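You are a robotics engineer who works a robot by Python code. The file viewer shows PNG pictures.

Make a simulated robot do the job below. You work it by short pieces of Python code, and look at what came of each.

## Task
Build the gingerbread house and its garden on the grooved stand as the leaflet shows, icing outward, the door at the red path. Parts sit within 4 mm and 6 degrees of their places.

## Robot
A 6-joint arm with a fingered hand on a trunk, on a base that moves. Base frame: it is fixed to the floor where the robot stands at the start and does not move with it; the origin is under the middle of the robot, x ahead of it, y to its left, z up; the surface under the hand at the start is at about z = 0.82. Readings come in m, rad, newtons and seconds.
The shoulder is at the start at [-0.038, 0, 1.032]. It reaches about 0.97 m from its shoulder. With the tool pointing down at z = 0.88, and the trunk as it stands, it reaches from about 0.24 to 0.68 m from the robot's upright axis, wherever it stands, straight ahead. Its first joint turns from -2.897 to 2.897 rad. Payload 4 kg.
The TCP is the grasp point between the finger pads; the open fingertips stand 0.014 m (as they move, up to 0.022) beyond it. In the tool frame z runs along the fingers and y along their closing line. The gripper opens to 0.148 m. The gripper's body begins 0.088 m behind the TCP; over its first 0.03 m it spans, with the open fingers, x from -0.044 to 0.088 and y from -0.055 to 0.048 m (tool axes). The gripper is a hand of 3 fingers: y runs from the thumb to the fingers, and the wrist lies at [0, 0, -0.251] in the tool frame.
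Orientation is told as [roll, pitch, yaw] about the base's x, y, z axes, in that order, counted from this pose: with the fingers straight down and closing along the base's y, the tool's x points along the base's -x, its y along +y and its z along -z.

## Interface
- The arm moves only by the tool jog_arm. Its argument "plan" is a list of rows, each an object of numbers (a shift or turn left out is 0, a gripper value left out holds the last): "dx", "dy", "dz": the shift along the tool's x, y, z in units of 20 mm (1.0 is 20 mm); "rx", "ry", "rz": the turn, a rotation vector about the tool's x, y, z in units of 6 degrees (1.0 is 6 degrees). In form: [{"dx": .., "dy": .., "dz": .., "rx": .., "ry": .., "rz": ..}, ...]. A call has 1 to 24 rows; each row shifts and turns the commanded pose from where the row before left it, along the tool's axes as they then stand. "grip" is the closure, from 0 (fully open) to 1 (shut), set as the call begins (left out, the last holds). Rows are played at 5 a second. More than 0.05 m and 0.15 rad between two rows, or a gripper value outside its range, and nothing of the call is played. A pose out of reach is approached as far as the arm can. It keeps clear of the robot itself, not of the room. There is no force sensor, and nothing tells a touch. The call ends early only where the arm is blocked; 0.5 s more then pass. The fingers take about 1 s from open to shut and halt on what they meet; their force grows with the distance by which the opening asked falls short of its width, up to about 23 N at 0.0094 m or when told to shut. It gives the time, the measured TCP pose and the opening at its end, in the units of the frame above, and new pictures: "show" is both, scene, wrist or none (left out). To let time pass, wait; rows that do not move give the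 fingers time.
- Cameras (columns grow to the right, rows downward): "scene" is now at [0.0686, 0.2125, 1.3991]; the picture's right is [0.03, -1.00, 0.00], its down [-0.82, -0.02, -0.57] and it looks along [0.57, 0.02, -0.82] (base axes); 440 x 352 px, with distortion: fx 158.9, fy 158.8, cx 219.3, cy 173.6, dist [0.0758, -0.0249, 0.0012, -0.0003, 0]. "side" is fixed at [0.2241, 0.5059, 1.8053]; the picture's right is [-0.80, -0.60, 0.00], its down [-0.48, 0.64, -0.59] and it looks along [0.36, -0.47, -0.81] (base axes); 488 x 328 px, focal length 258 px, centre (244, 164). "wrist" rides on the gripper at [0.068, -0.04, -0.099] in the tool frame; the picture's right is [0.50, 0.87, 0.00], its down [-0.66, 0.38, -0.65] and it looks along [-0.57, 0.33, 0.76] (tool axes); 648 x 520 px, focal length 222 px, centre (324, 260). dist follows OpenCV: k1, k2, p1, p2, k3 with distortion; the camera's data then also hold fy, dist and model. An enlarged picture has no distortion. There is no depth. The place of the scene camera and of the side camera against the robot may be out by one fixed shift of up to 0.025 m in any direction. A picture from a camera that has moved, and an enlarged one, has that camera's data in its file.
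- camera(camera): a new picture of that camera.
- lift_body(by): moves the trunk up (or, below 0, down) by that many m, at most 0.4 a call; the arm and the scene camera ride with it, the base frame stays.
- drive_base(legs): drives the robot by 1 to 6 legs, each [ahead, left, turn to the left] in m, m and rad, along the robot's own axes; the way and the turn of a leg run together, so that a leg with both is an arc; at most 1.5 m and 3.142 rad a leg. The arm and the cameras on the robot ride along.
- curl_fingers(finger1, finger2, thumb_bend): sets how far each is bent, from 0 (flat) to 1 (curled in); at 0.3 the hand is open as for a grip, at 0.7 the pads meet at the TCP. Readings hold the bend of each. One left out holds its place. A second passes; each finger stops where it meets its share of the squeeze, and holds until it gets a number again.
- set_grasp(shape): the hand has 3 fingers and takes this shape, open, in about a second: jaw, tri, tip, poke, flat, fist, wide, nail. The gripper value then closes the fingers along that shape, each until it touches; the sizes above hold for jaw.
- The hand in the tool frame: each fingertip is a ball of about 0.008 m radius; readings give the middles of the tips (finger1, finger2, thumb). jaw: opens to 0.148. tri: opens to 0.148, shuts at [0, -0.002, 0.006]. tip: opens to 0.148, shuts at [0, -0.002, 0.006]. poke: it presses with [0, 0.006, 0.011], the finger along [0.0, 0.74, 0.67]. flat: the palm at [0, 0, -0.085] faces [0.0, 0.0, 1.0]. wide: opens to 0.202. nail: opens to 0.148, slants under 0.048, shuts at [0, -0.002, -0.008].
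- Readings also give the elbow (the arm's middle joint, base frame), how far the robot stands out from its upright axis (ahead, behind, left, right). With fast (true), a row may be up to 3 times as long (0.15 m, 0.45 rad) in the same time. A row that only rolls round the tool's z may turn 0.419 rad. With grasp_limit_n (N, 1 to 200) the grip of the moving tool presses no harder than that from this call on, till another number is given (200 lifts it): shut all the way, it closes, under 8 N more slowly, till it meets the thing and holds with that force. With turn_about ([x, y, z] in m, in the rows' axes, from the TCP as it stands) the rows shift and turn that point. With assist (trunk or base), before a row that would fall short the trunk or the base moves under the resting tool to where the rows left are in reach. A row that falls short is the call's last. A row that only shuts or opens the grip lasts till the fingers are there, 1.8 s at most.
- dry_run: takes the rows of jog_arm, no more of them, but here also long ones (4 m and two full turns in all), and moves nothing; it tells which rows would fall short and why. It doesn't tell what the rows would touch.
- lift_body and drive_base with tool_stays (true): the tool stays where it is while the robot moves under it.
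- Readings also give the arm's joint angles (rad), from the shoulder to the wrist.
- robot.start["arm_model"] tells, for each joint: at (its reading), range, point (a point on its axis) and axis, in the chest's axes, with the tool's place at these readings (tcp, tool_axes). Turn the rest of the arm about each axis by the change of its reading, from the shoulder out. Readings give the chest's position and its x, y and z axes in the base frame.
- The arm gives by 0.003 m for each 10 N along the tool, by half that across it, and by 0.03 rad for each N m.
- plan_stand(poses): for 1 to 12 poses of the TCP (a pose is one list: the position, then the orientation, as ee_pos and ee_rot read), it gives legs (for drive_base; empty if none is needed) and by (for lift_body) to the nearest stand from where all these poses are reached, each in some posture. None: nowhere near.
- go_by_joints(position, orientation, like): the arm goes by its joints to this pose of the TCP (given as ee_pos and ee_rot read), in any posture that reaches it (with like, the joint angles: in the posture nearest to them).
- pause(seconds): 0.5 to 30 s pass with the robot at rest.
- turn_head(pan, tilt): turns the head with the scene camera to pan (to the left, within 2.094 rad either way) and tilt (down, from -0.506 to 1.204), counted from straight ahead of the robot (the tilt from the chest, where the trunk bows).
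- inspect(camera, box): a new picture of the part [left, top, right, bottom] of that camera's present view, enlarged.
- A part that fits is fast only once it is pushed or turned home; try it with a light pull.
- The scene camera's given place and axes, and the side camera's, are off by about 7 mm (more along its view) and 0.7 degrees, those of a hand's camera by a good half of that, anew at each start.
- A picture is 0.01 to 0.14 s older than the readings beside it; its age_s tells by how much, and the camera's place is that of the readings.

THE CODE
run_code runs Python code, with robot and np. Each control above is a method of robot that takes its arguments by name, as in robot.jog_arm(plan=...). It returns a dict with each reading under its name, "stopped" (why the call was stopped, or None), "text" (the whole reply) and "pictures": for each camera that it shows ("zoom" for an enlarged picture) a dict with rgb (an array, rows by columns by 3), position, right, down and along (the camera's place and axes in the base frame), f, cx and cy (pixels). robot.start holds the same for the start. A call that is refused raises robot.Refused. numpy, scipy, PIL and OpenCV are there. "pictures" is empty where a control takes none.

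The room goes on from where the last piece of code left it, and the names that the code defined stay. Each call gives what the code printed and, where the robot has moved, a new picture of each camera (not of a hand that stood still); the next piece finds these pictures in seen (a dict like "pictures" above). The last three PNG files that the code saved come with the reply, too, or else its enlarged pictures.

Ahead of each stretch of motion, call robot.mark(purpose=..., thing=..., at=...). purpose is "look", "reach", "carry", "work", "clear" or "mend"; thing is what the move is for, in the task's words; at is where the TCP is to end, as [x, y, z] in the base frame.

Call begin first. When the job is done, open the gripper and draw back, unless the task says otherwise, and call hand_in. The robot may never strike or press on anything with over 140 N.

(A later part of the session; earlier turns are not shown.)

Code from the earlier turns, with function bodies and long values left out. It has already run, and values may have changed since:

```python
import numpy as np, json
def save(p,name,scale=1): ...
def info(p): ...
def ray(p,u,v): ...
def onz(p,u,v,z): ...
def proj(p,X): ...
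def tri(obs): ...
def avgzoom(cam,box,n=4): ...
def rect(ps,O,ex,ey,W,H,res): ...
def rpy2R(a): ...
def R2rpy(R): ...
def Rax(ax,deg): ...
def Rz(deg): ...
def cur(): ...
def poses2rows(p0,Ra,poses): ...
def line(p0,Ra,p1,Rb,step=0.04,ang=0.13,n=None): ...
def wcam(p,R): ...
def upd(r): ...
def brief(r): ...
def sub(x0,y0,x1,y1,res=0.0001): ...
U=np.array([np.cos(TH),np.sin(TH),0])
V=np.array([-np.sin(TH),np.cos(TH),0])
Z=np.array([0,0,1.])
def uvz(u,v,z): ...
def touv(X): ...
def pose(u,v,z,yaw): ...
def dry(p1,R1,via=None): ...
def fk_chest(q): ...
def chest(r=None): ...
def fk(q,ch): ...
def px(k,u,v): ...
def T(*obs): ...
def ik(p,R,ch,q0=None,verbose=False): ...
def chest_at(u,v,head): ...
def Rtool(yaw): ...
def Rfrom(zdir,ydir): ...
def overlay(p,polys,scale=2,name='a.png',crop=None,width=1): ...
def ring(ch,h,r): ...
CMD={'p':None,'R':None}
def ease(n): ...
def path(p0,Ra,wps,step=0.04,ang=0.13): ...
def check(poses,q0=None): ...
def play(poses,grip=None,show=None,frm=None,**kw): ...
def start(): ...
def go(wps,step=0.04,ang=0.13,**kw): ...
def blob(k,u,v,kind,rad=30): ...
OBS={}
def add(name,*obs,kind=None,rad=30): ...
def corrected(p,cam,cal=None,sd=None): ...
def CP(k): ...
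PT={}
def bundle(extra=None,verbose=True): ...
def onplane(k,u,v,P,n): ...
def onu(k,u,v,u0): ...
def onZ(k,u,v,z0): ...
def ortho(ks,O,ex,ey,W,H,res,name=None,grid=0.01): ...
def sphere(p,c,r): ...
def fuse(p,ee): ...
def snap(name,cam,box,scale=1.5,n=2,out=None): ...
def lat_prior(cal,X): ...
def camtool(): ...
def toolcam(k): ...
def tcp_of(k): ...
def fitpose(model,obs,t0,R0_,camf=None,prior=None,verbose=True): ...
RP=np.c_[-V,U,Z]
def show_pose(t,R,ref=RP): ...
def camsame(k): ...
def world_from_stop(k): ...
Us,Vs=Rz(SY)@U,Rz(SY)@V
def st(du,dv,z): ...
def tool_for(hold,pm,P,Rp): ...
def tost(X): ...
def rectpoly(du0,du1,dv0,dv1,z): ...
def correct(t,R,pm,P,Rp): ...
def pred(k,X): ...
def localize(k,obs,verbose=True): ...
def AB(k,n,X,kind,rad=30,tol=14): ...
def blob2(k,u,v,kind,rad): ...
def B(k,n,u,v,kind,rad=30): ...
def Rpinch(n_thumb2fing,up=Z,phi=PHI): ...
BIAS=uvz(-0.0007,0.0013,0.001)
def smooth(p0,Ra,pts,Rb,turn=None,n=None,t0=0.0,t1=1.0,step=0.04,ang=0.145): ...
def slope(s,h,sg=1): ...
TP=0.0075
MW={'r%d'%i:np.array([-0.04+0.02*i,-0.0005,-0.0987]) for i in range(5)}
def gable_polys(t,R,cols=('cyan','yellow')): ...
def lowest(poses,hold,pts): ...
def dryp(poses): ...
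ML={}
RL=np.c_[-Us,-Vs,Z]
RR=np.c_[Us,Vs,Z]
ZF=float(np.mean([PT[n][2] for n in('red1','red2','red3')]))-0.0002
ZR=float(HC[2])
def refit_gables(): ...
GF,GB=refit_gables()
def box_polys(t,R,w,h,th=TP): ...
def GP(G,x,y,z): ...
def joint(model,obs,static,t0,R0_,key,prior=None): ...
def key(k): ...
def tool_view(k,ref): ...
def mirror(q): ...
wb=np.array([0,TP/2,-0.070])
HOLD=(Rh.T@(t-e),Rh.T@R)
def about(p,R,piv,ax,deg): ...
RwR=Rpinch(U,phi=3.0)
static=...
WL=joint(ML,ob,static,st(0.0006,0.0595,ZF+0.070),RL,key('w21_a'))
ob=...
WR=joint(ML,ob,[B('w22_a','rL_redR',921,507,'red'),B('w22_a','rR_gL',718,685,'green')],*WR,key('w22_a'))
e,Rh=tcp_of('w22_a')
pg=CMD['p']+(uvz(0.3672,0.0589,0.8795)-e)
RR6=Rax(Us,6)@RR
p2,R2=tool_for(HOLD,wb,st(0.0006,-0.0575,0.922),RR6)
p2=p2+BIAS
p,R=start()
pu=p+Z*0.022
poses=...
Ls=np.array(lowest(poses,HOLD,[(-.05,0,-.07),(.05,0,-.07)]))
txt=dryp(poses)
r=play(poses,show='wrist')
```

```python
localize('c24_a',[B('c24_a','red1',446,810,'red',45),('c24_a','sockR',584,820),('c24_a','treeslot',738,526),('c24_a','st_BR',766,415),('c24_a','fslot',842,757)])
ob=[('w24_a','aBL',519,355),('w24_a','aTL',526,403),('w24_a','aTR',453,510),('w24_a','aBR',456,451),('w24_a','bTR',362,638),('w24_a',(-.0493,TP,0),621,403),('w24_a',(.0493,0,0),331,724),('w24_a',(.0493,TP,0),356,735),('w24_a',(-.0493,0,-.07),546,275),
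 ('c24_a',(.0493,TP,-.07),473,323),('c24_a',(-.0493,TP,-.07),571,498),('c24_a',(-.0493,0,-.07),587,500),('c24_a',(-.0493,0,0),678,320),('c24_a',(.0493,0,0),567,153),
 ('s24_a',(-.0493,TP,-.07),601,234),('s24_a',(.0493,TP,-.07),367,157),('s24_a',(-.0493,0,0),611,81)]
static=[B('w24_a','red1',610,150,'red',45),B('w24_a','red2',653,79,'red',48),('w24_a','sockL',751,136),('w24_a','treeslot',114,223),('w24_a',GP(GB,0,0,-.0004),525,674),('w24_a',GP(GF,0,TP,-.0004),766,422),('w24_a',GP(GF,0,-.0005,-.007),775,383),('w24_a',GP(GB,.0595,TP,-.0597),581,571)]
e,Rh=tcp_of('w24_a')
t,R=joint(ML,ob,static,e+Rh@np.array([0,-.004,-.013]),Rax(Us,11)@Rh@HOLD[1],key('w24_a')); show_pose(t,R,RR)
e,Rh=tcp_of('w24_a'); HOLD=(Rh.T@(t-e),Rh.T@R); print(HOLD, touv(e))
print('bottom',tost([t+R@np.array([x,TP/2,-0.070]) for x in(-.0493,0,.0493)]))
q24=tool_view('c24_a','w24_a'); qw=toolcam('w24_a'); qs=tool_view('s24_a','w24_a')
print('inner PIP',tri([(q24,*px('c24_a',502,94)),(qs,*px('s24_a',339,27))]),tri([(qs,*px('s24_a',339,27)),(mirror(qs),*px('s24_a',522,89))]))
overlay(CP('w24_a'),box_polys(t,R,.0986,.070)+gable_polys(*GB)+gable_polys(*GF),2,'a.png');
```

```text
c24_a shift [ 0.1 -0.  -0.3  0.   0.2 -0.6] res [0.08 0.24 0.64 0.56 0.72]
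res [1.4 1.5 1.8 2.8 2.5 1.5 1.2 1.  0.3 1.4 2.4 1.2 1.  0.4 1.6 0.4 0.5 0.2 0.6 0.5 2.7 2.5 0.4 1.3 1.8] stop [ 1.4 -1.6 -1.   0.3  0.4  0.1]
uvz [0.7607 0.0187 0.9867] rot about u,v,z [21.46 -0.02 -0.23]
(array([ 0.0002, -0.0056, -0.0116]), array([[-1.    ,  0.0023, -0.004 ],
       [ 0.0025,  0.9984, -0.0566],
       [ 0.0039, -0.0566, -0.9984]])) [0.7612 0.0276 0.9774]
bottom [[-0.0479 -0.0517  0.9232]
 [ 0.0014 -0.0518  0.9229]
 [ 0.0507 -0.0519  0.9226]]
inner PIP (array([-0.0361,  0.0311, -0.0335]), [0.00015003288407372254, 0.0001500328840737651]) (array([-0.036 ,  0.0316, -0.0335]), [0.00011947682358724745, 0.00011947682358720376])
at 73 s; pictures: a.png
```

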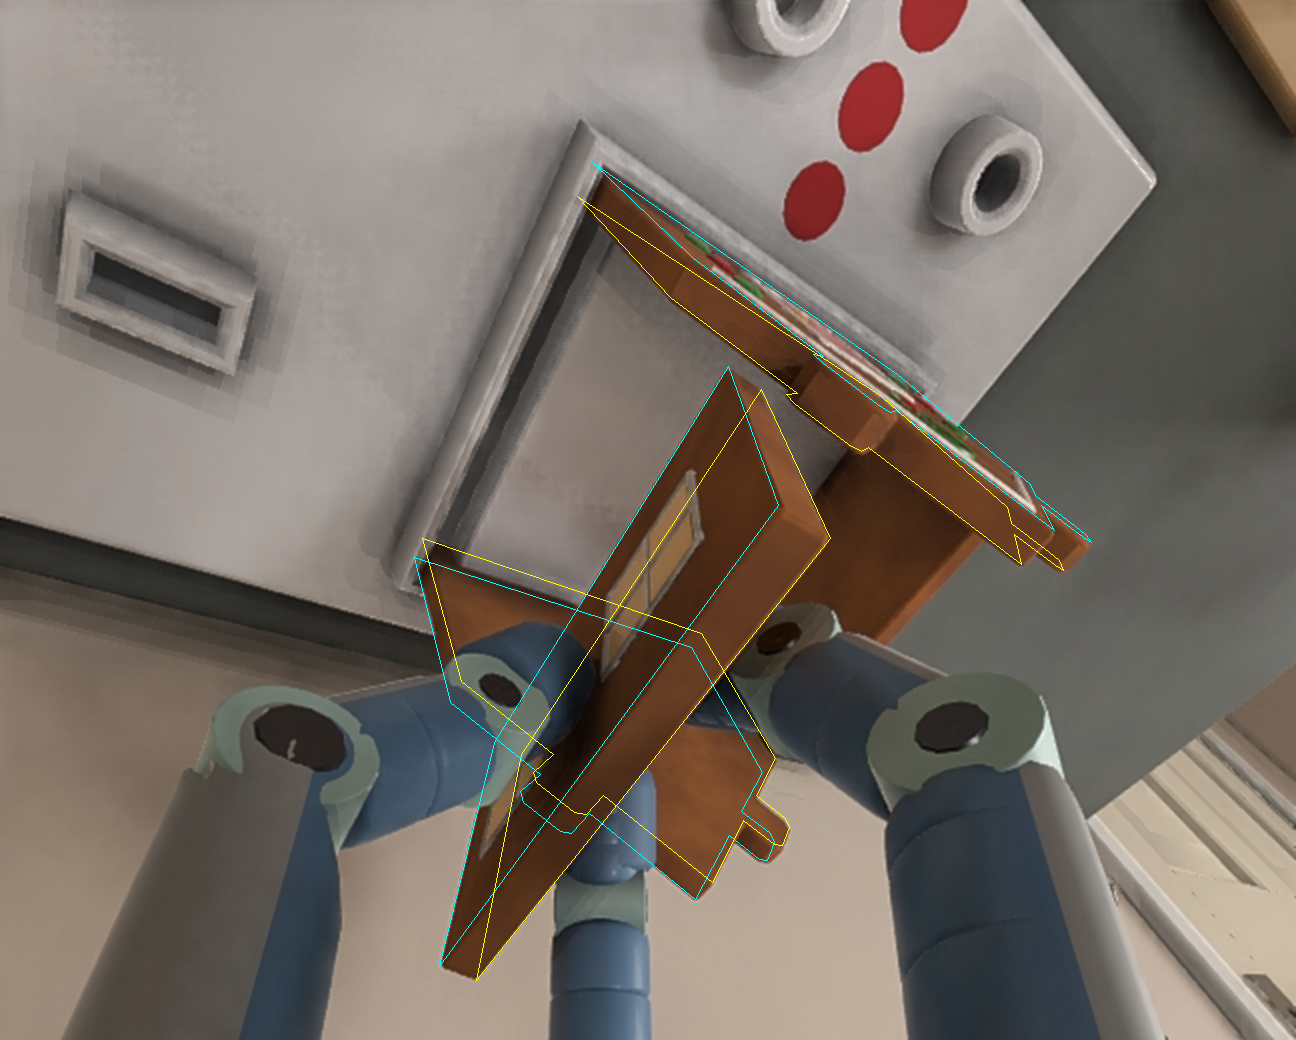

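```python
RR9=Rax(Us,9)@RR; RR14=Rax(Us,15)@RR
pa,Ra_=correct(t,R,wb,st(0.0006,-0.0560,0.912),RR14); pb,Rb_=correct(t,R,wb,st(0.0006,-0.0557,0.8465),RR9)
poses=path(*start(),[(pa,Ra_,0.007),(pb,Rb_,0.012)],ang=0.06); print(len(poses),check(poses))
KN=np.array([[.0517,.018,-.0335],[.0502,.022,-.0335]]); off=e-CMD['p']
for q,Q in poses: print(tost(q+off+KN@Q.T).round(4).ravel())
r=play(poses,show='wrist')
snap('w25_a','wrist',[230,40,450,330],out='a')
snap('c25_a','scene',[190,125,270,195],2.5,out='b')
snap('s25_a','side',[138,183,218,247],2,out='c'); snap('w25_b','wrist',[290,95,400,183]);
```

```text
8 {'err': np.float64(0.0), 'qmin': array([ 0.07,  0.48,  0.  ,  0.87,  0.12,  1.36, -1.71]), 'qmax': array([ 0.16,  0.5 ,  0.  ,  1.08,  0.29,  1.58, -1.65]), 'qend': array([ 0.07,  0.48,  0.  ,  1.08,  0.12,  1.36, -1.65])}
[-0.0503 -0.0619  1.0095 -0.0488 -0.0581  1.0106]
[-0.051  -0.0589  1.0041 -0.0495 -0.055   1.0049]
[-0.051  -0.0572  0.9931 -0.0495 -0.0533  0.9938]
[-0.051  -0.0555  0.982  -0.0495 -0.0516  0.9827]
[-0.051  -0.0538  0.971  -0.0495 -0.0499  0.9716]
[-0.051  -0.0521  0.96   -0.0495 -0.0482  0.9605]
[-0.051  -0.0505  0.9489 -0.0495 -0.0465  0.9494]
[-0.051  -0.0488  0.9379 -0.0495 -0.0448  0.9383]
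t 74.6 uvz [0.7581 0.0396 0.904 ] err mm [ 0.1 -1.2 -0.5] deg [-0.23 -0.05 -0.06] w 0.0089 q [0.073, 0.48, 0.0, 1.08, 0.113, 1.354, -1.653] stopped None
{"joints allow a turn about the tool's z of": [4.538, -1.222]}
at 75 s; pictures: scene, wrist, side, a.png, b.png, c.png
```

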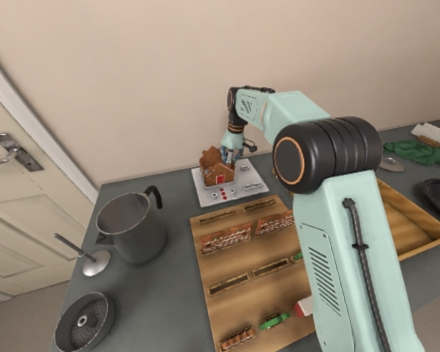

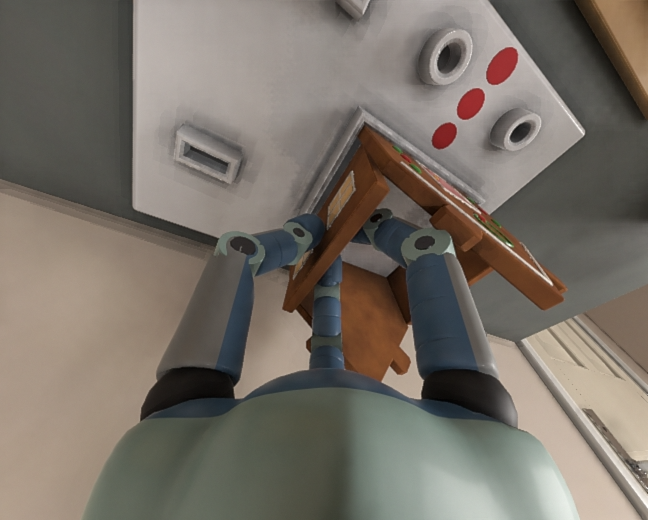

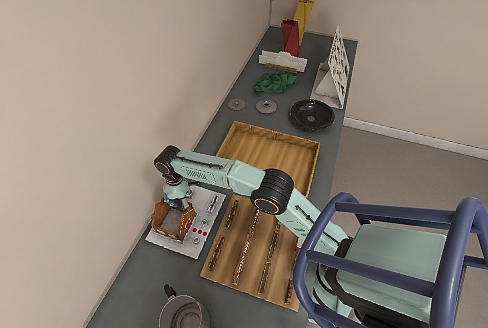

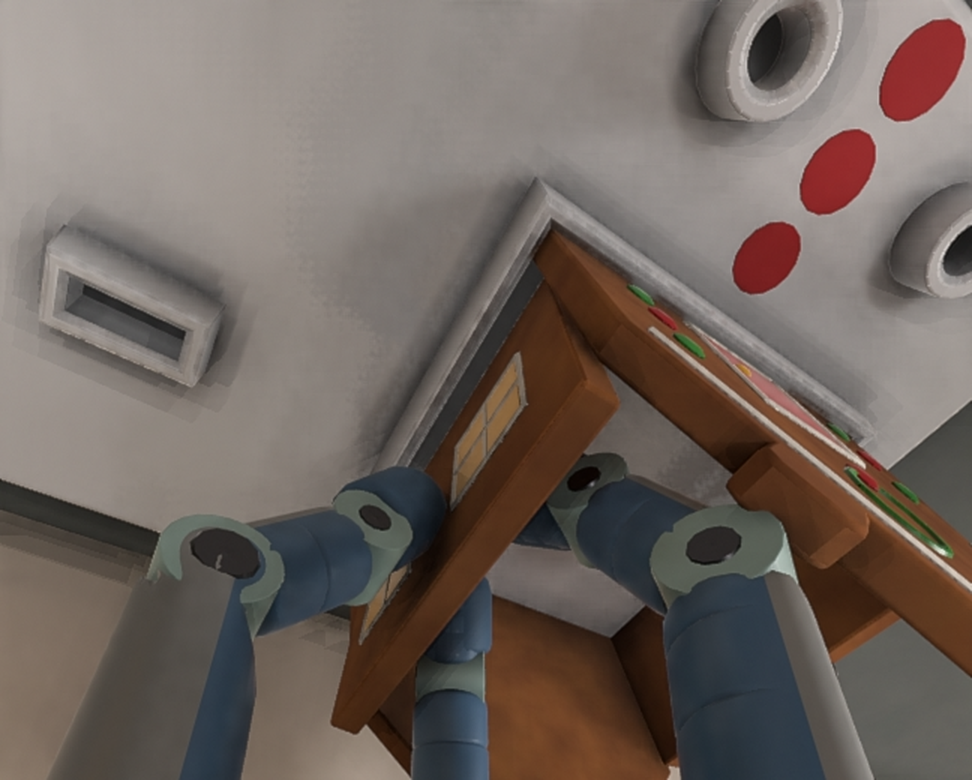

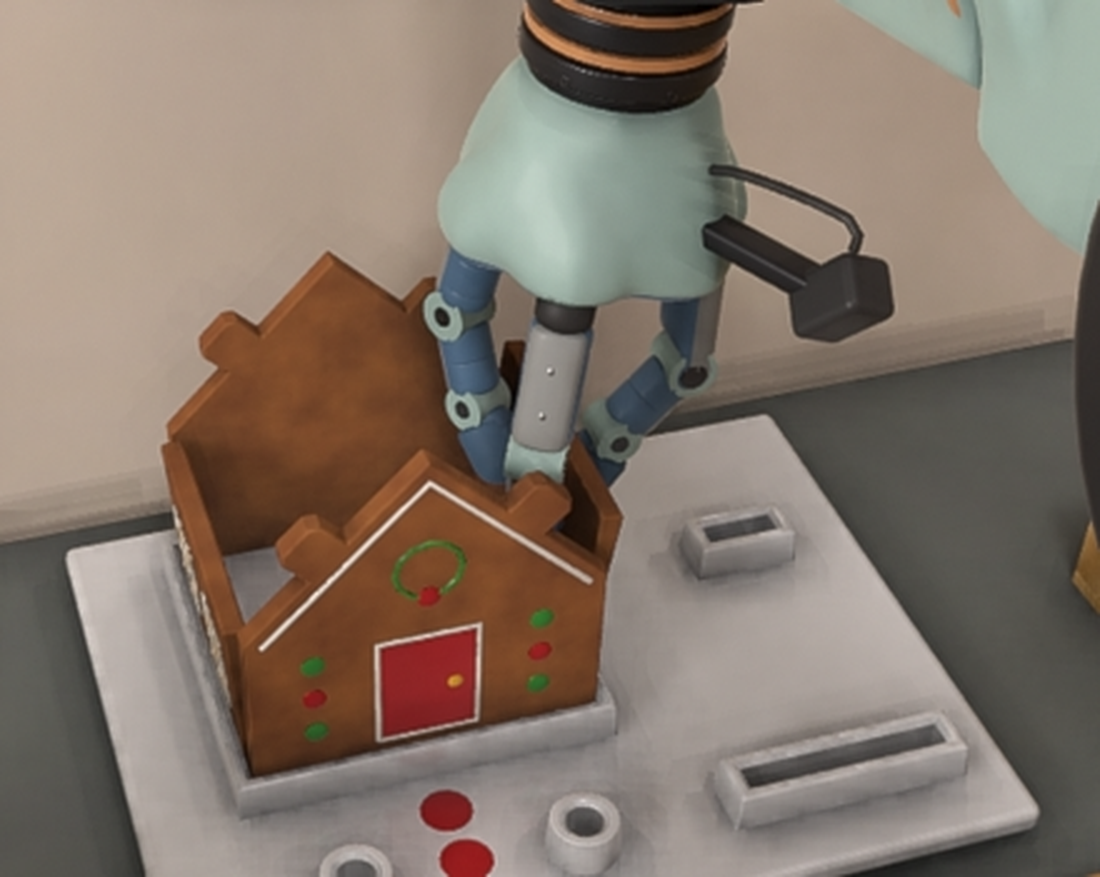

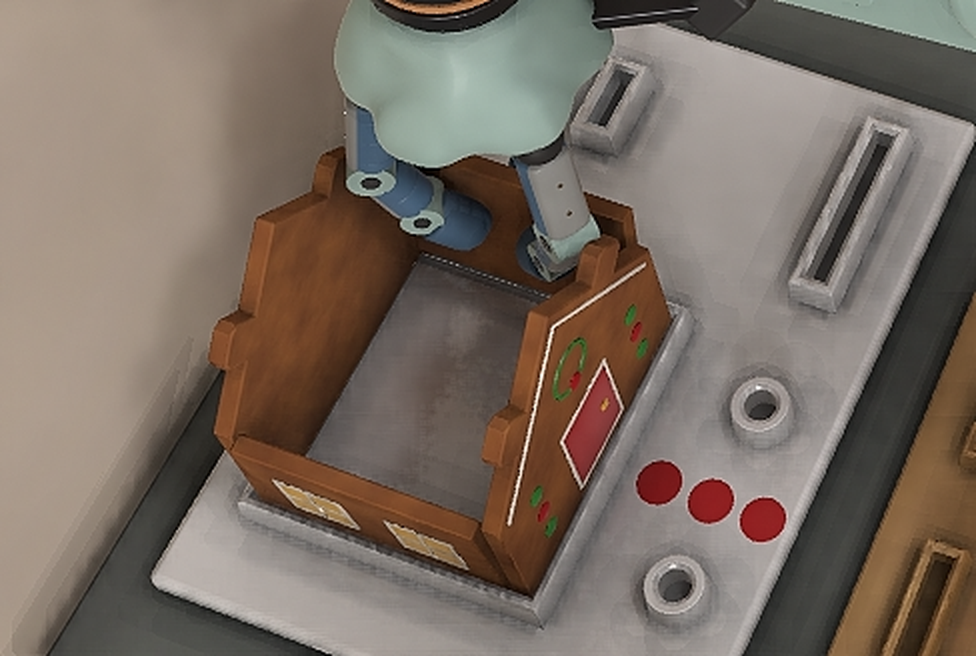

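```python
localize('w25_a',[B('w25_a','red1',767,258,'red',55),B('w25_a','red2',838,172,'red',60),B('w25_a','red3',922,70,'red',70),('w25_a','sockR',787,47),('w25_a','treeslot',124,318)])
e,Rh=tcp_of('w25_a'); t,R=e+Rh@HOLD[0],Rh@HOLD[1]; show_pose(t,R,RR); print(touv(e),touv(CMD['p']))
print('bottom',tost([t+R@np.array([x,TP/2,-0.070]) for x in(-.0493,0,.0493)]))
polys=[(rectpoly(-.0592,.0592,-.0603,.0603,ZR-0.003),'red'),(rectpoly(-.0643,.0643,-.0655,.0655,ZR-0.001),'lime'),(rectpoly(-.0495,.0495,-.051,.051,ZR),'blue')]
overlay(CP('w25_b'),polys+box_polys(t,R,.0986,.070),1.5,'a.png'); overlay(CP('s25_a'),polys+box_polys(t,R,.0986,.070),5,'b.png',crop=(800,300,1800,1000));
```

```text
w25_a shift [ 1.3  0.2 -0.2  0.1 -0.8  0.6] res [0.4  0.32 0.32 0.8  0.56]
uvz [0.759  0.0322 0.9151] rot about u,v,z [ 8.68 -0.45  0.12]
[0.7595 0.0389 0.9041] [0.758  0.0407 0.9045]
bottom [[-0.0492 -0.0532  0.8462]
 [ 0.0001 -0.0531  0.8465]
 [ 0.0494 -0.0531  0.8467]]
at 75 s; pictures: a.png, b.png
```

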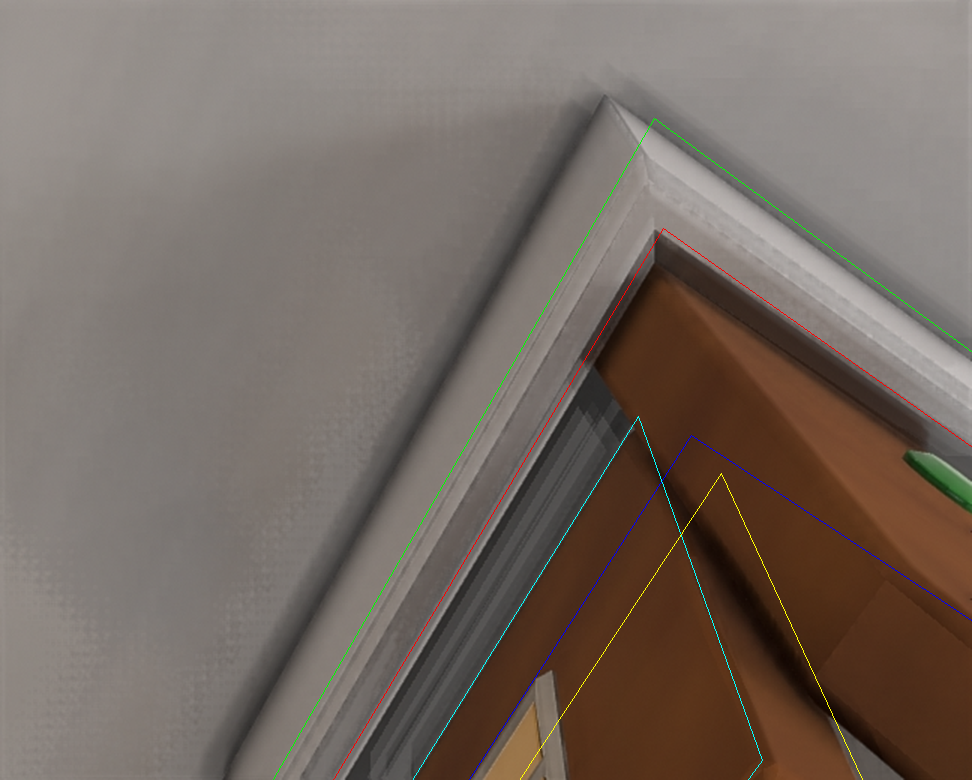

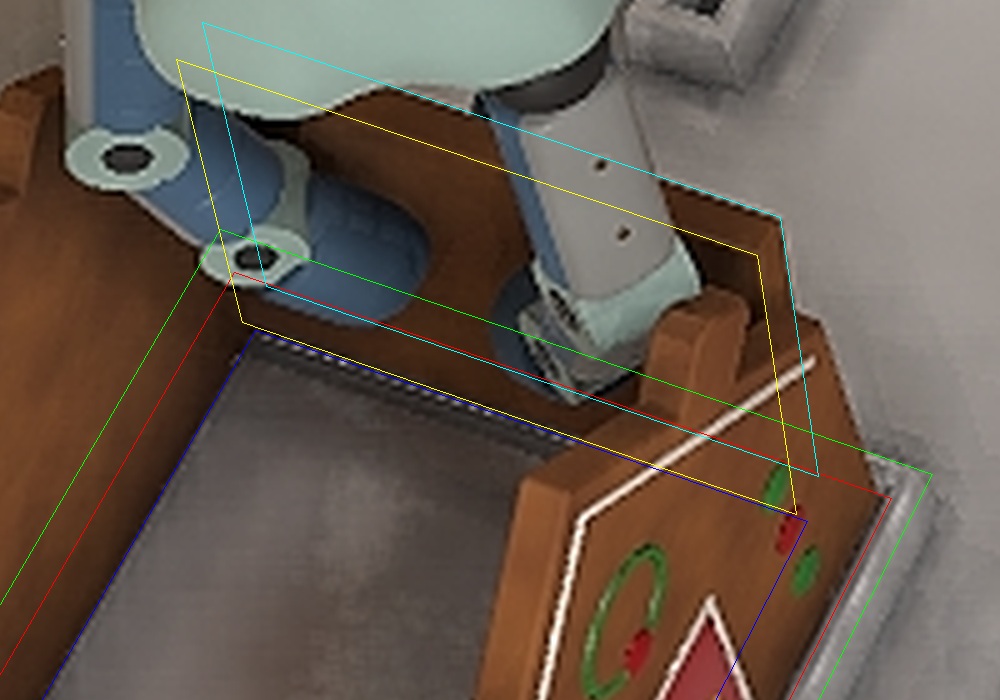

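```python
pa,Ra_=correct(t,R,wb,st(0.0008,-0.0556,0.8455),RR9)
poses=[(pa,Ra_),(pa-Z*0.004,Ra_),(pa-Z*0.008,Ra_)]
pin=np.array([0,0,0.0065]); P0=pa-Z*0.008+Ra_@pin; Lp=0.052
for s in np.linspace(0,1,7)[1:]:
    lam=np.radians(9*(1-s)); zf=0.8375+(ZF-0.001-0.8375)*s
    P=P0+Z*(zf-0.8375+Lp*(np.cos(lam)-np.cos(np.radians(9))))+Vs*Lp*(np.sin(np.radians(9))-np.sin(lam))
    Q=Rax(Us,11.5*min(1,s*1.2))@Ra_; poses.append((P-Q@pin,Q))
off=e-CMD['p']
for q,Q in poses: print(tost(q+off+KN@Q.T).round(4).ravel())
print(check(poses))
robot.mark(purpose='carry',thing='right side wall',at=poses[-1][0].tolist())
r=play(poses,show='wrist'); print(r['fingertips'])
snap('w26_a','wrist',[230,40,450,330],out='a')
snap('c26_a','scene',[190,125,270,195],2.5,out='b')
snap('s26_a','side',[138,183,218,247],2,out='c');
```

```text
[-0.0506 -0.049   0.9383 -0.0491 -0.045   0.9387]
[-0.0506 -0.049   0.9343 -0.0491 -0.045   0.9347]
[-0.0506 -0.049   0.9303 -0.0491 -0.045   0.9307]
[-0.0506 -0.0493  0.9291 -0.0491 -0.0454  0.9297]
[-0.0506 -0.0497  0.9278 -0.0491 -0.0458  0.9285]
[-0.0506 -0.0501  0.9264 -0.0491 -0.0462  0.9273]
[-0.0506 -0.0504  0.9249 -0.0491 -0.0466  0.9259]
[-0.0506 -0.0508  0.9233 -0.0491 -0.047   0.9245]
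[-0.0506 -0.0495  0.9214 -0.0491 -0.0456  0.9226]
{'err': np.float64(0.0), 'qmin': array([ 0.08,  0.49,  0.  ,  1.07,  0.12,  1.35, -1.79]), 'qmax': array([ 0.16,  0.52,  0.  ,  1.11,  0.35,  1.37, -1.66]), 'qend': array([ 0.15,  0.52,  0.  ,  1.11,  0.34,  1.35, -1.79])}
t 76.7 uvz [0.76   0.0431 0.8858] err mm [ 1.  -1.6  1.3] deg [-0.24 -0.05 -0.02] w 0.0093 q [0.159, 0.52, 0.0, 1.098, 0.342, 1.354, -1.794] stopped None
{"joints allow a turn about the tool's z of": [4.712, -1.222]}
[[0.0156, 0.0105, 0.008], [-0.0147, 0.0113, 0.0073], [0.0002, -0.0075, 0.0063]]
at 77 s; pictures: scene, wrist, side, a.png, b.png, c.png
```

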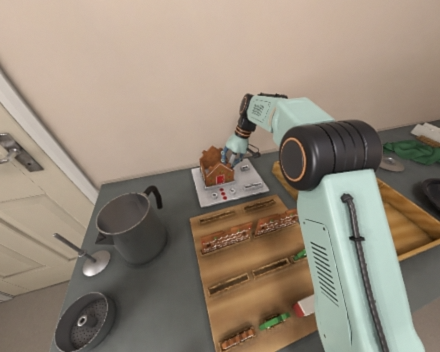

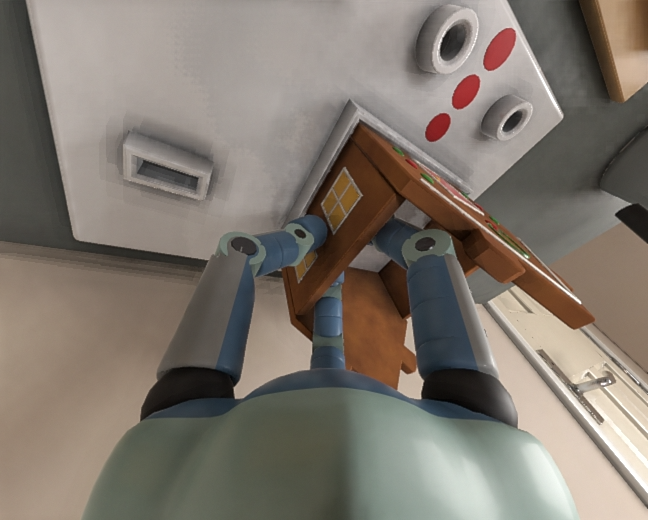

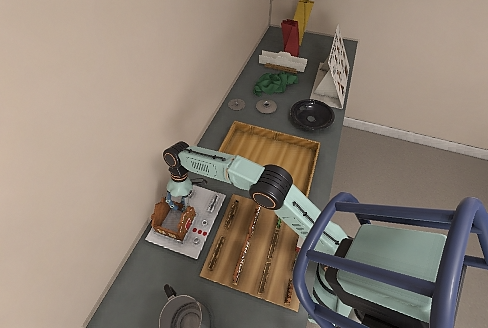

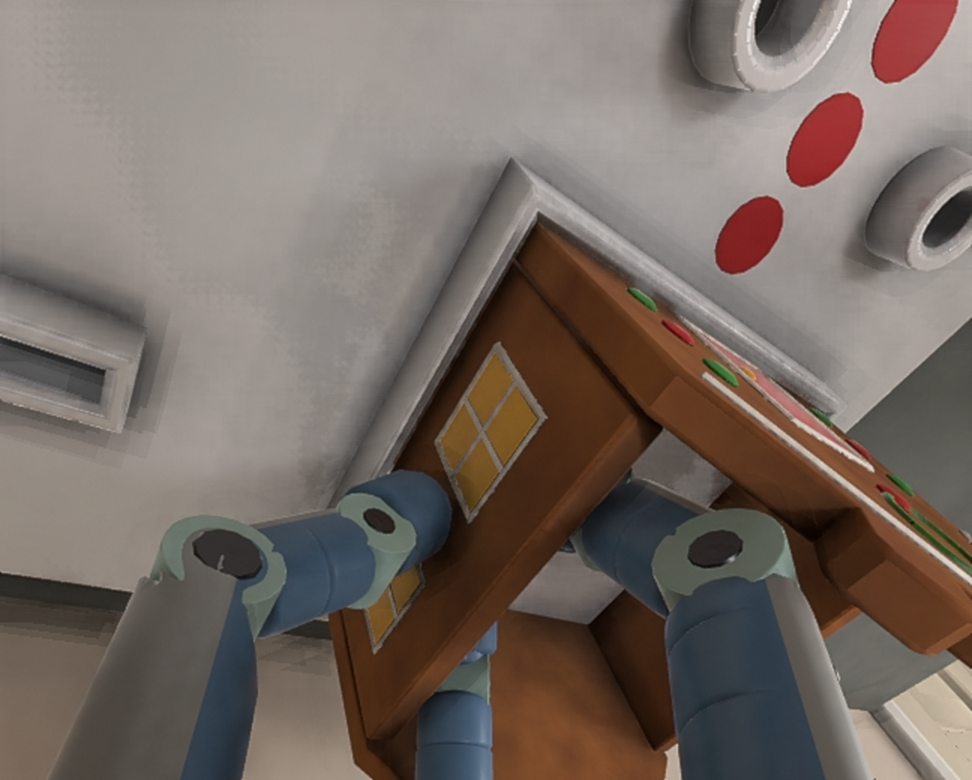

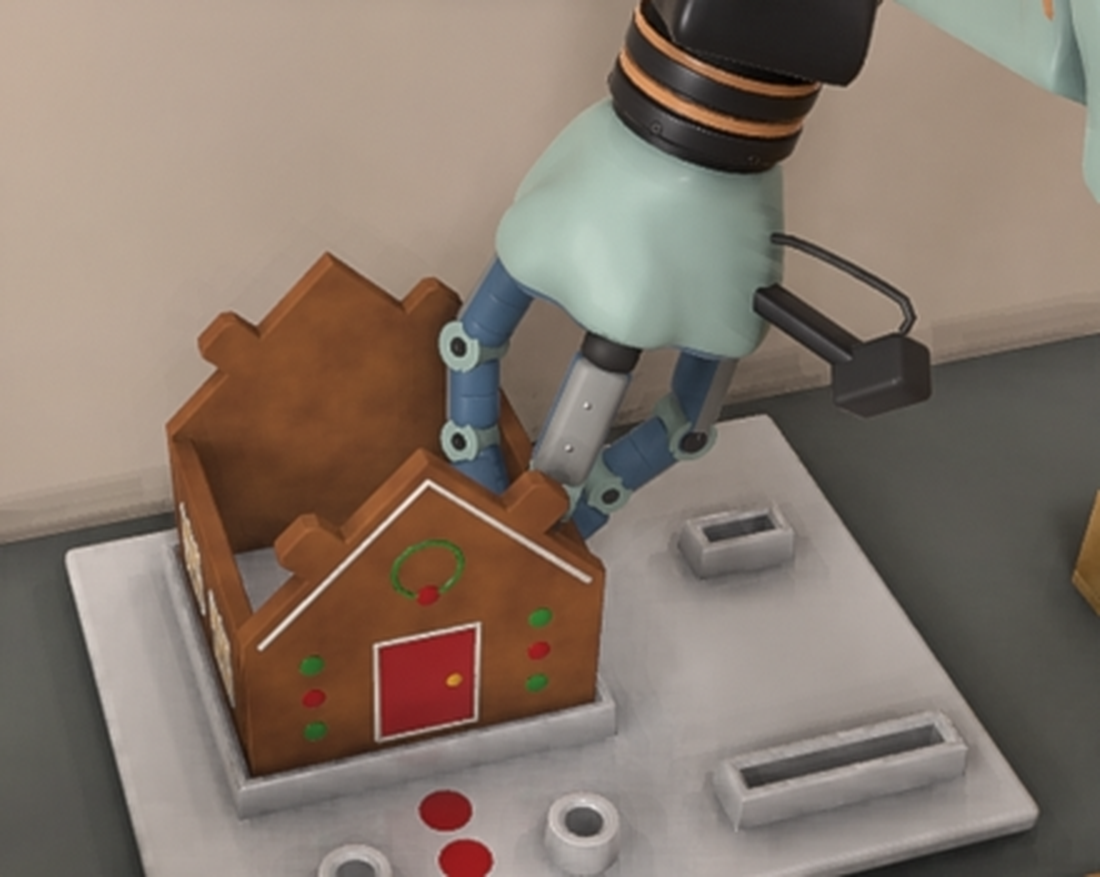

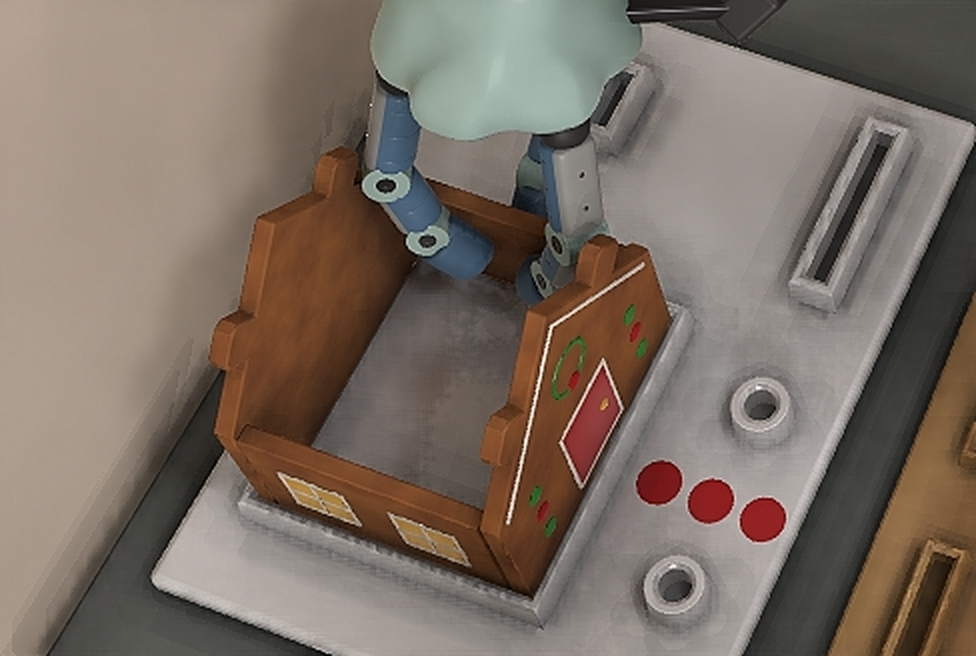

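```python
p,R=start(); piv=p+R@np.array([0,0.014,-0.022])
p1,R1=about(p,R,piv,Us,8); p1=p1+Vs*0.001+Z*0.002
poses=line(p,R,p1,R1,n=1)+[(p1,R1)]+line(p1,R1,p1+Z*0.036,R1,n=3)
print(touv([PT[n] for n in('rR_redR','rR_gR','rR_gL','rL_redR','rL_gR')]))
Rr=Rpinch(U,phi=13.0); ph=uvz(0.4605,-0.0145,0.965)+BIAS
pu=p1+Z*0.036
poses+=smooth(pu,R1,[pu+Z*0.09-V*0.02,uvz(0.66,-0.01,1.04),uvz(0.47,-0.015,1.04),ph],Rr,turn=-90,t0=0.1,t1=0.9,step=0.042)
FT=np.array([[.025,.014,.016],[-.025,.014,.016],[0,-.028,.016]])
txt=dryp(poses); print(len(poses),check(poses),txt)
for q,Q in poses[4:]: print(tost(q+FT@Q.T).round(3).ravel())
assert 'every row' in txt
robot.mark(purpose='clear',thing='right side wall',at=pu.tolist())
r=play(poses[:5],grip=0.79)
robot.mark(purpose='reach',thing='right roof plate',at=(ph-Z*0.055).tolist())
r=play(poses[5:],show='wrist')
snap('w27_a','wrist',[240,40,430,330],out='a')
snap('c27_a','scene',[188,135,258,195],2.5,out='b')
snap('s27_a','side',[138,183,218,247],2,out='c'); snap('w27_b','wrist',[60,0,260,220]);
```

```text
[[ 0.4615 -0.0825  0.907 ]
 [ 0.4609 -0.0484  0.9073]
 [ 0.4606  0.0197  0.9068]
 [ 0.4599  0.0897  0.9073]
 [ 0.4592  0.1239  0.9078]]
18 {'err': np.float64(0.0), 'qmin': array([ 0.2 , -0.48,  0.  ,  0.99,  0.18,  0.99, -1.87]), 'qmax': array([ 0.35,  0.54,  0.  ,  2.22,  0.49,  1.54, -0.42]), 'qend': array([ 0.35, -0.48,  0.  ,  2.22,  0.18,  0.99, -0.42])} every row is in reach

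[-0.025 -0.031  0.913  0.025 -0.031  0.913 -0.    -0.069  0.895]
[-0.032 -0.04   0.949  0.018 -0.041  0.949 -0.008 -0.079  0.931]
[-0.041 -0.045  0.966  0.009 -0.052  0.966 -0.022 -0.086  0.949]
[-0.054 -0.05   0.981 -0.006 -0.064  0.981 -0.041 -0.094  0.965]
[-0.072 -0.055  0.993 -0.026 -0.076  0.993 -0.065 -0.101  0.977]
[-0.093 -0.06   1.002 -0.051 -0.087  1.002 -0.093 -0.107  0.987]
[-0.118 -0.066  1.008 -0.08  -0.098  1.008 -0.124 -0.112  0.994]
[-0.144 -0.071  1.012 -0.111 -0.108  1.012 -0.157 -0.116  0.998]
[-0.172 -0.076  1.012 -0.144 -0.118  1.012 -0.191 -0.119  0.999]
[-0.199 -0.081  1.01  -0.177 -0.126  1.01  -0.224 -0.121  0.998]
[-0.225 -0.085  1.004 -0.209 -0.132  1.004 -0.255 -0.122  0.993]
[-0.247 -0.089  0.995 -0.238 -0.138  0.995 -0.282 -0.121  0.985]
[-0.264 -0.092  0.983 -0.262 -0.142  0.983 -0.304 -0.119  0.973]
[-0.282 -0.093  0.954 -0.281 -0.143  0.954 -0.322 -0.118  0.944]
t 78.1 uvz [0.7601 0.0491 0.9206] err mm [ 0.9 -0.2 -1.2] deg [-0.05 -0.07 -0.08] w 0.031 q [0.206, 0.522, 0.0, 1.031, 0.483, 1.47, -1.834] stopped None
{"joints allow a turn about the tool's z of": [4.712, -1.047]}
t 81.2 uvz [ 0.4601 -0.0136  0.9657] err mm [ 0.3 -0.4 -0.3] deg [ 0.06 -0.06  0.04] w 0.0304 q [0.36, -0.482, 0.0, 2.213, 0.188, 0.991, -0.435] stopped None
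{"joints allow a turn about the tool's z of": [3.316, -2.443]}
at 81 s; pictures: scene, wrist, side, a.png, b.png, c.png
```

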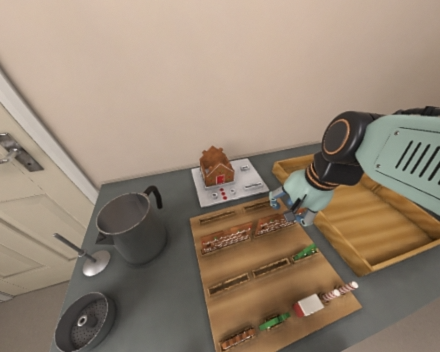

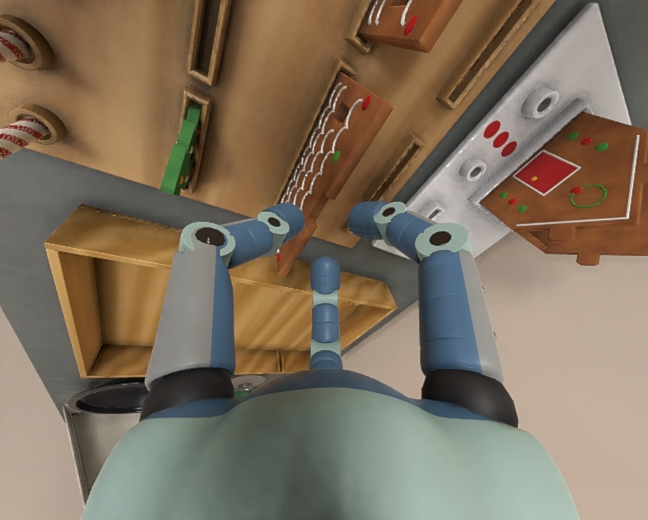

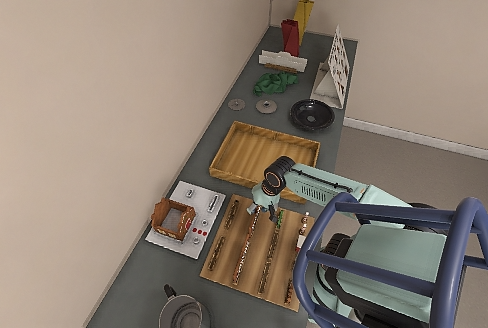

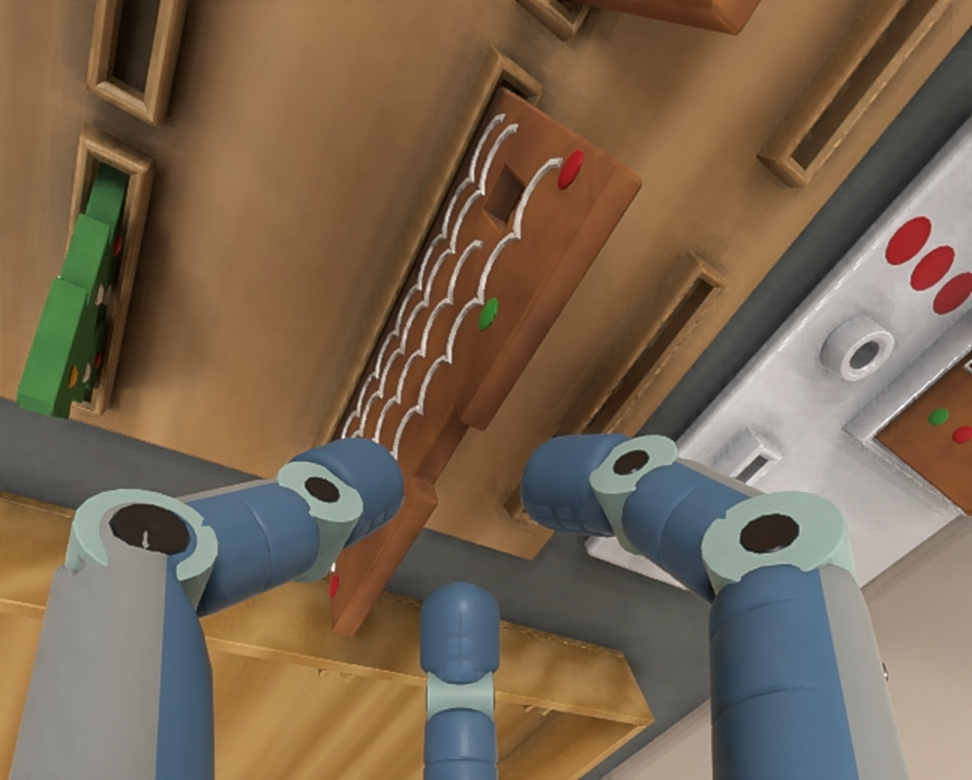

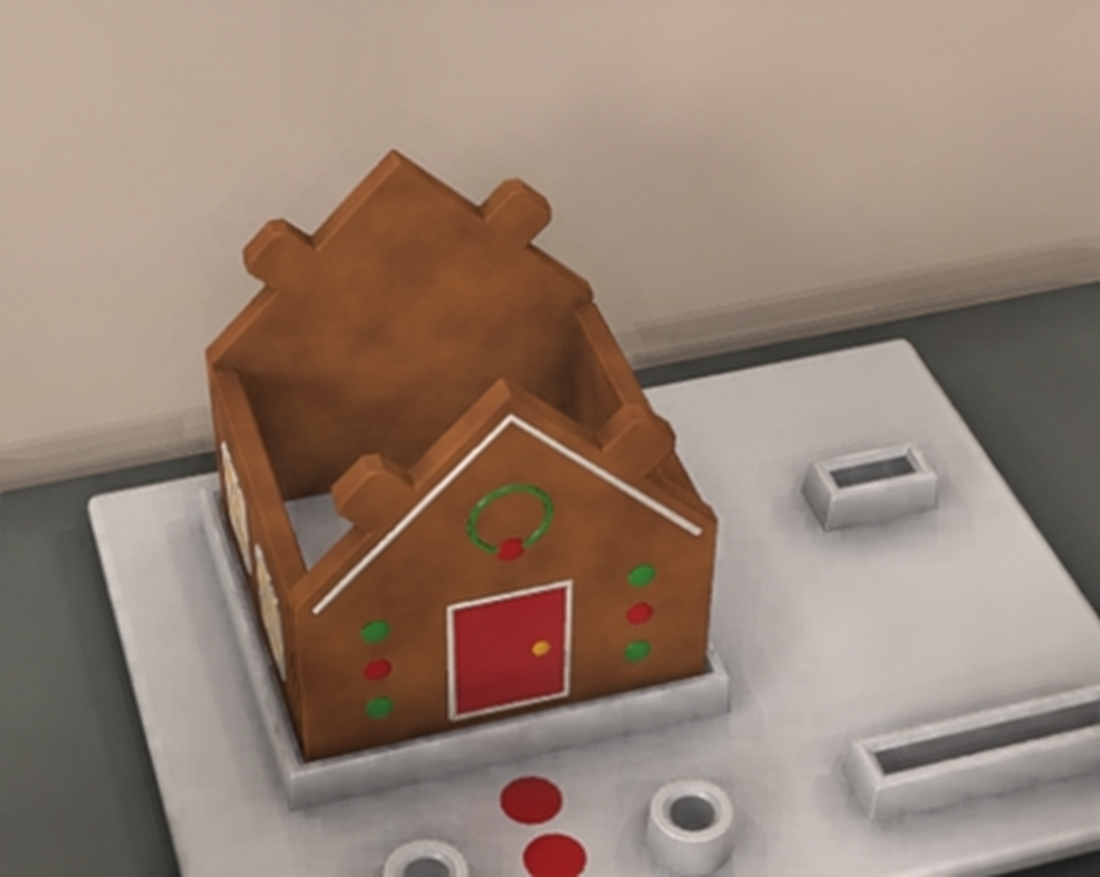

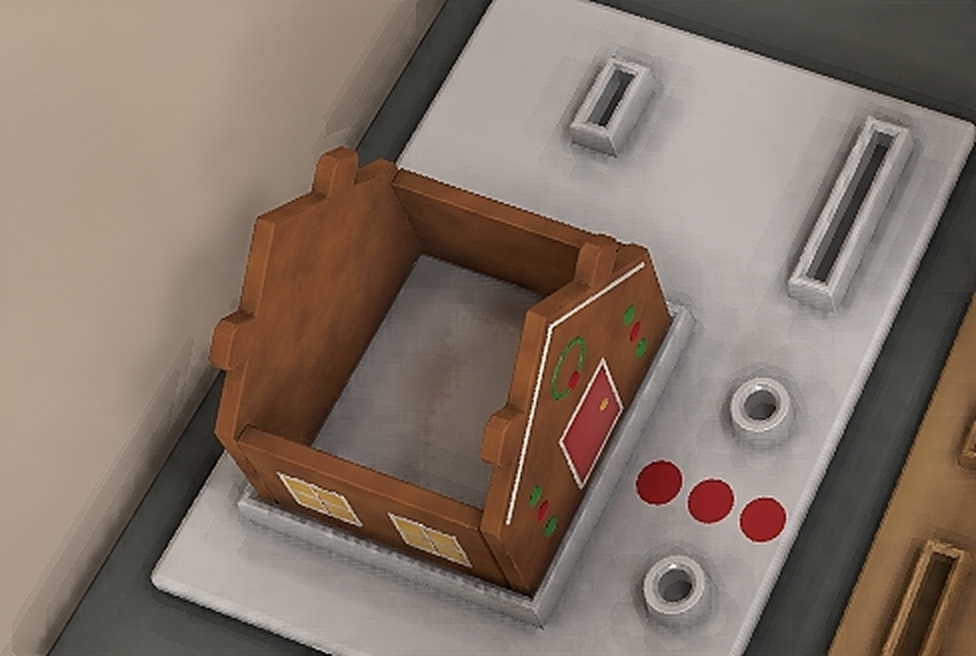

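```python
MR={'redL':np.array([-.068,-.0007,-.0168]),'redR':np.array([.068,-.0007,-.0168]),'gL':np.array([-.034,-.0007,-.0168]),'gR':np.array([.034,-.0007,-.0168])}
for nm,sx in (('L',-1),('R',1)):
    for a,x in (('o',.0604),('i',.0488)):
        for b,z in (('t',-.0347),('b',-.0565)): MR['h'+nm+a+b]=np.array([sx*x,0,z])
RW=0.1483
ob=[B('w27_a','redL',571,169,'red',35),B('w27_a','gL',488,314,'green'),B('w27_a','redR',334,586,'red',20),('w27_a','hLob',506,163),('w27_a','hLot',525,186),('w27_a','hLit',503,229),('w27_a','hLib',485,209),('w27_a',(-RW/2,TP,0),642,181),('w27_a',(RW/2,TP,0),353,636),('w27_a',(RW/2,0,0),332,630),
 ('w0_b','redR',*OBS['rR_redR']['w0_b']),('w0_b','gR',*OBS['rR_gR']['w0_b']),('w0_b','gL',*OBS['rR_gL']['w0_b']),('w0_b','hRob',378,199),('w0_b','hRib',421,206),('w0_b','hRit',443,262),('w0_b','hRot',399,255),
 B('c1_a','redL',706,645,'red'),('c1_a','redR',*OBS['rR_redR']['c1_a']),('c1_a','gL',*OBS['rR_gL']['c1_a'])]
static=[B('w27_a','red3',909,240,'red',40),B('w27_a','red2',933,268,'red',38),('w27_a','sockR',867,354)]
RFR=joint(MR,ob,static,uvz(0.4612,-0.0145,0.924),RP,key('w27_a')); show_pose(*RFR)
e,Rh=tcp_of('w27_a'); print(touv(e),touv(CMD['p']))
def roof_polys(t,R,H=0.0985,cols=('cyan','yellow')):
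    out=[(-RW/2,0),(-.0128,0),(-.0128,-.008),(.0128,-.008),(.0128,0),(RW/2,0),(RW/2,-H),(-RW/2,-H),(-RW/2,0)]; P=[]
    for y,c in zip((0,TP),cols):
        P.append(([t+R@np.array([x,y,z]) for x,z in out],c))
        for sx in(-1,1): P.append(([t+R@np.array([sx*x,y,z]) for x,z in[(.0488,-.0347),(.0604,-.0347),(.0604,-.0565),(.0488,-.0565),(.0488,-.0347)]],c))
    return P
overlay(CP('w27_a'),roof_polys(*RFR),2.5,'a.png',crop=(450,80,1150,1100));
```

```text
res [0.9 0.7 0.8 0.2 2.5 2.2 1.6 2.3 0.4 1.8 1.2 0.7 0.8 0.8 1.3 0.9 0.9 0.2 0.3 0.2 0.6 0.5 1. ] stop [-0.7  0.7  1.  -1.9  1.8 -1.7]
uvz [ 0.4617 -0.0142  0.9238] rot about u,v,z [0.01 0.41 0.31]
[ 0.4595 -0.0139  0.9663] [ 0.4598 -0.0132  0.966 ]
at 81 s; pictures: a.png
```

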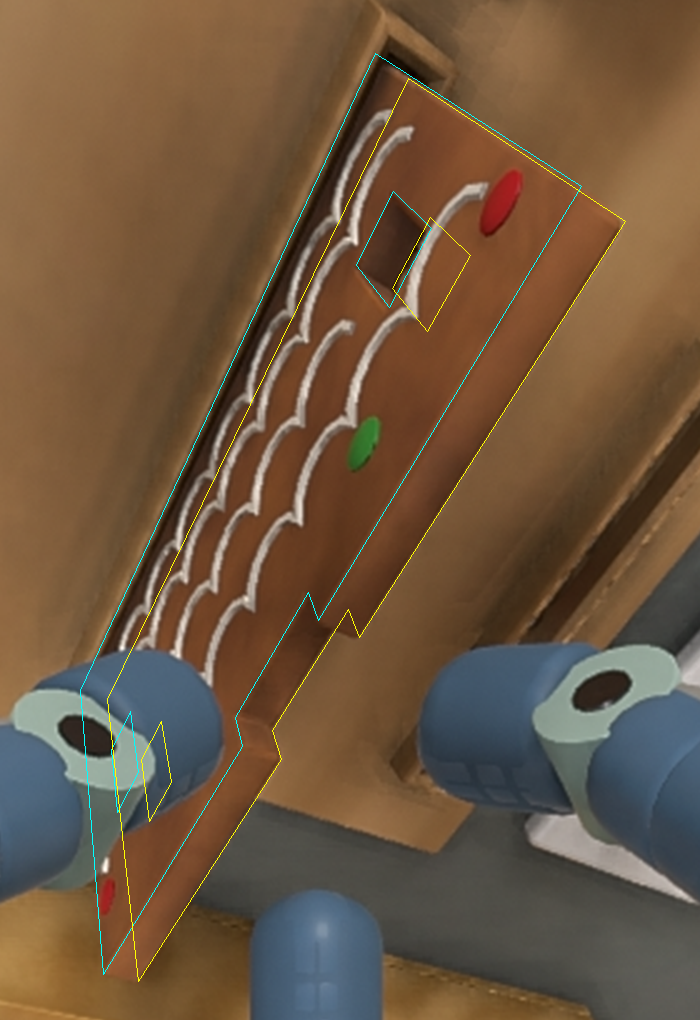

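```python
Rr=Rz(0.3)@Rr
pg=CMD['p']+(uvz(0.462,-0.0142,0.909)-e)
poses=path(*start(),[(pg+Z*0.042,Rr,0.009),(pg+Z*0.02,Rr,0.03),(pg,Rr,0.018)]); print(dryp(poses))
robot.mark(purpose='reach',thing='right roof plate',at=pg.tolist())
r=play(poses,grip=0.6)
r=upd(robot.curl_fingers(finger1=0.66,finger2=0.66,thumb_bend=0.78)); print(r['t'],r['fingertips'],r['bend'],r['gripper_width'])
snap('w28_a','wrist',[240,40,430,330],out='a');
```

```text
every row is in reach

t 82.6 uvz [ 0.463  -0.0146  0.9089] err mm [ 0.7 -1.1  0.2] deg [ 0.06  0.05 -0.15] w 0.058 q [0.339, -0.414, 0.0, 2.33, 0.206, 0.808, -0.457] stopped None
{"joints allow a turn about the tool's z of": [3.316, -2.443]}
83.9 [[0.0173, 0.0114, 0.0062], [-0.0177, 0.0119, 0.0063], [0.0003, -0.0086, 0.0044]] [0.63, 0.63, 0.68] 0.0114
at 84 s; pictures: scene, wrist, side, a.png
```

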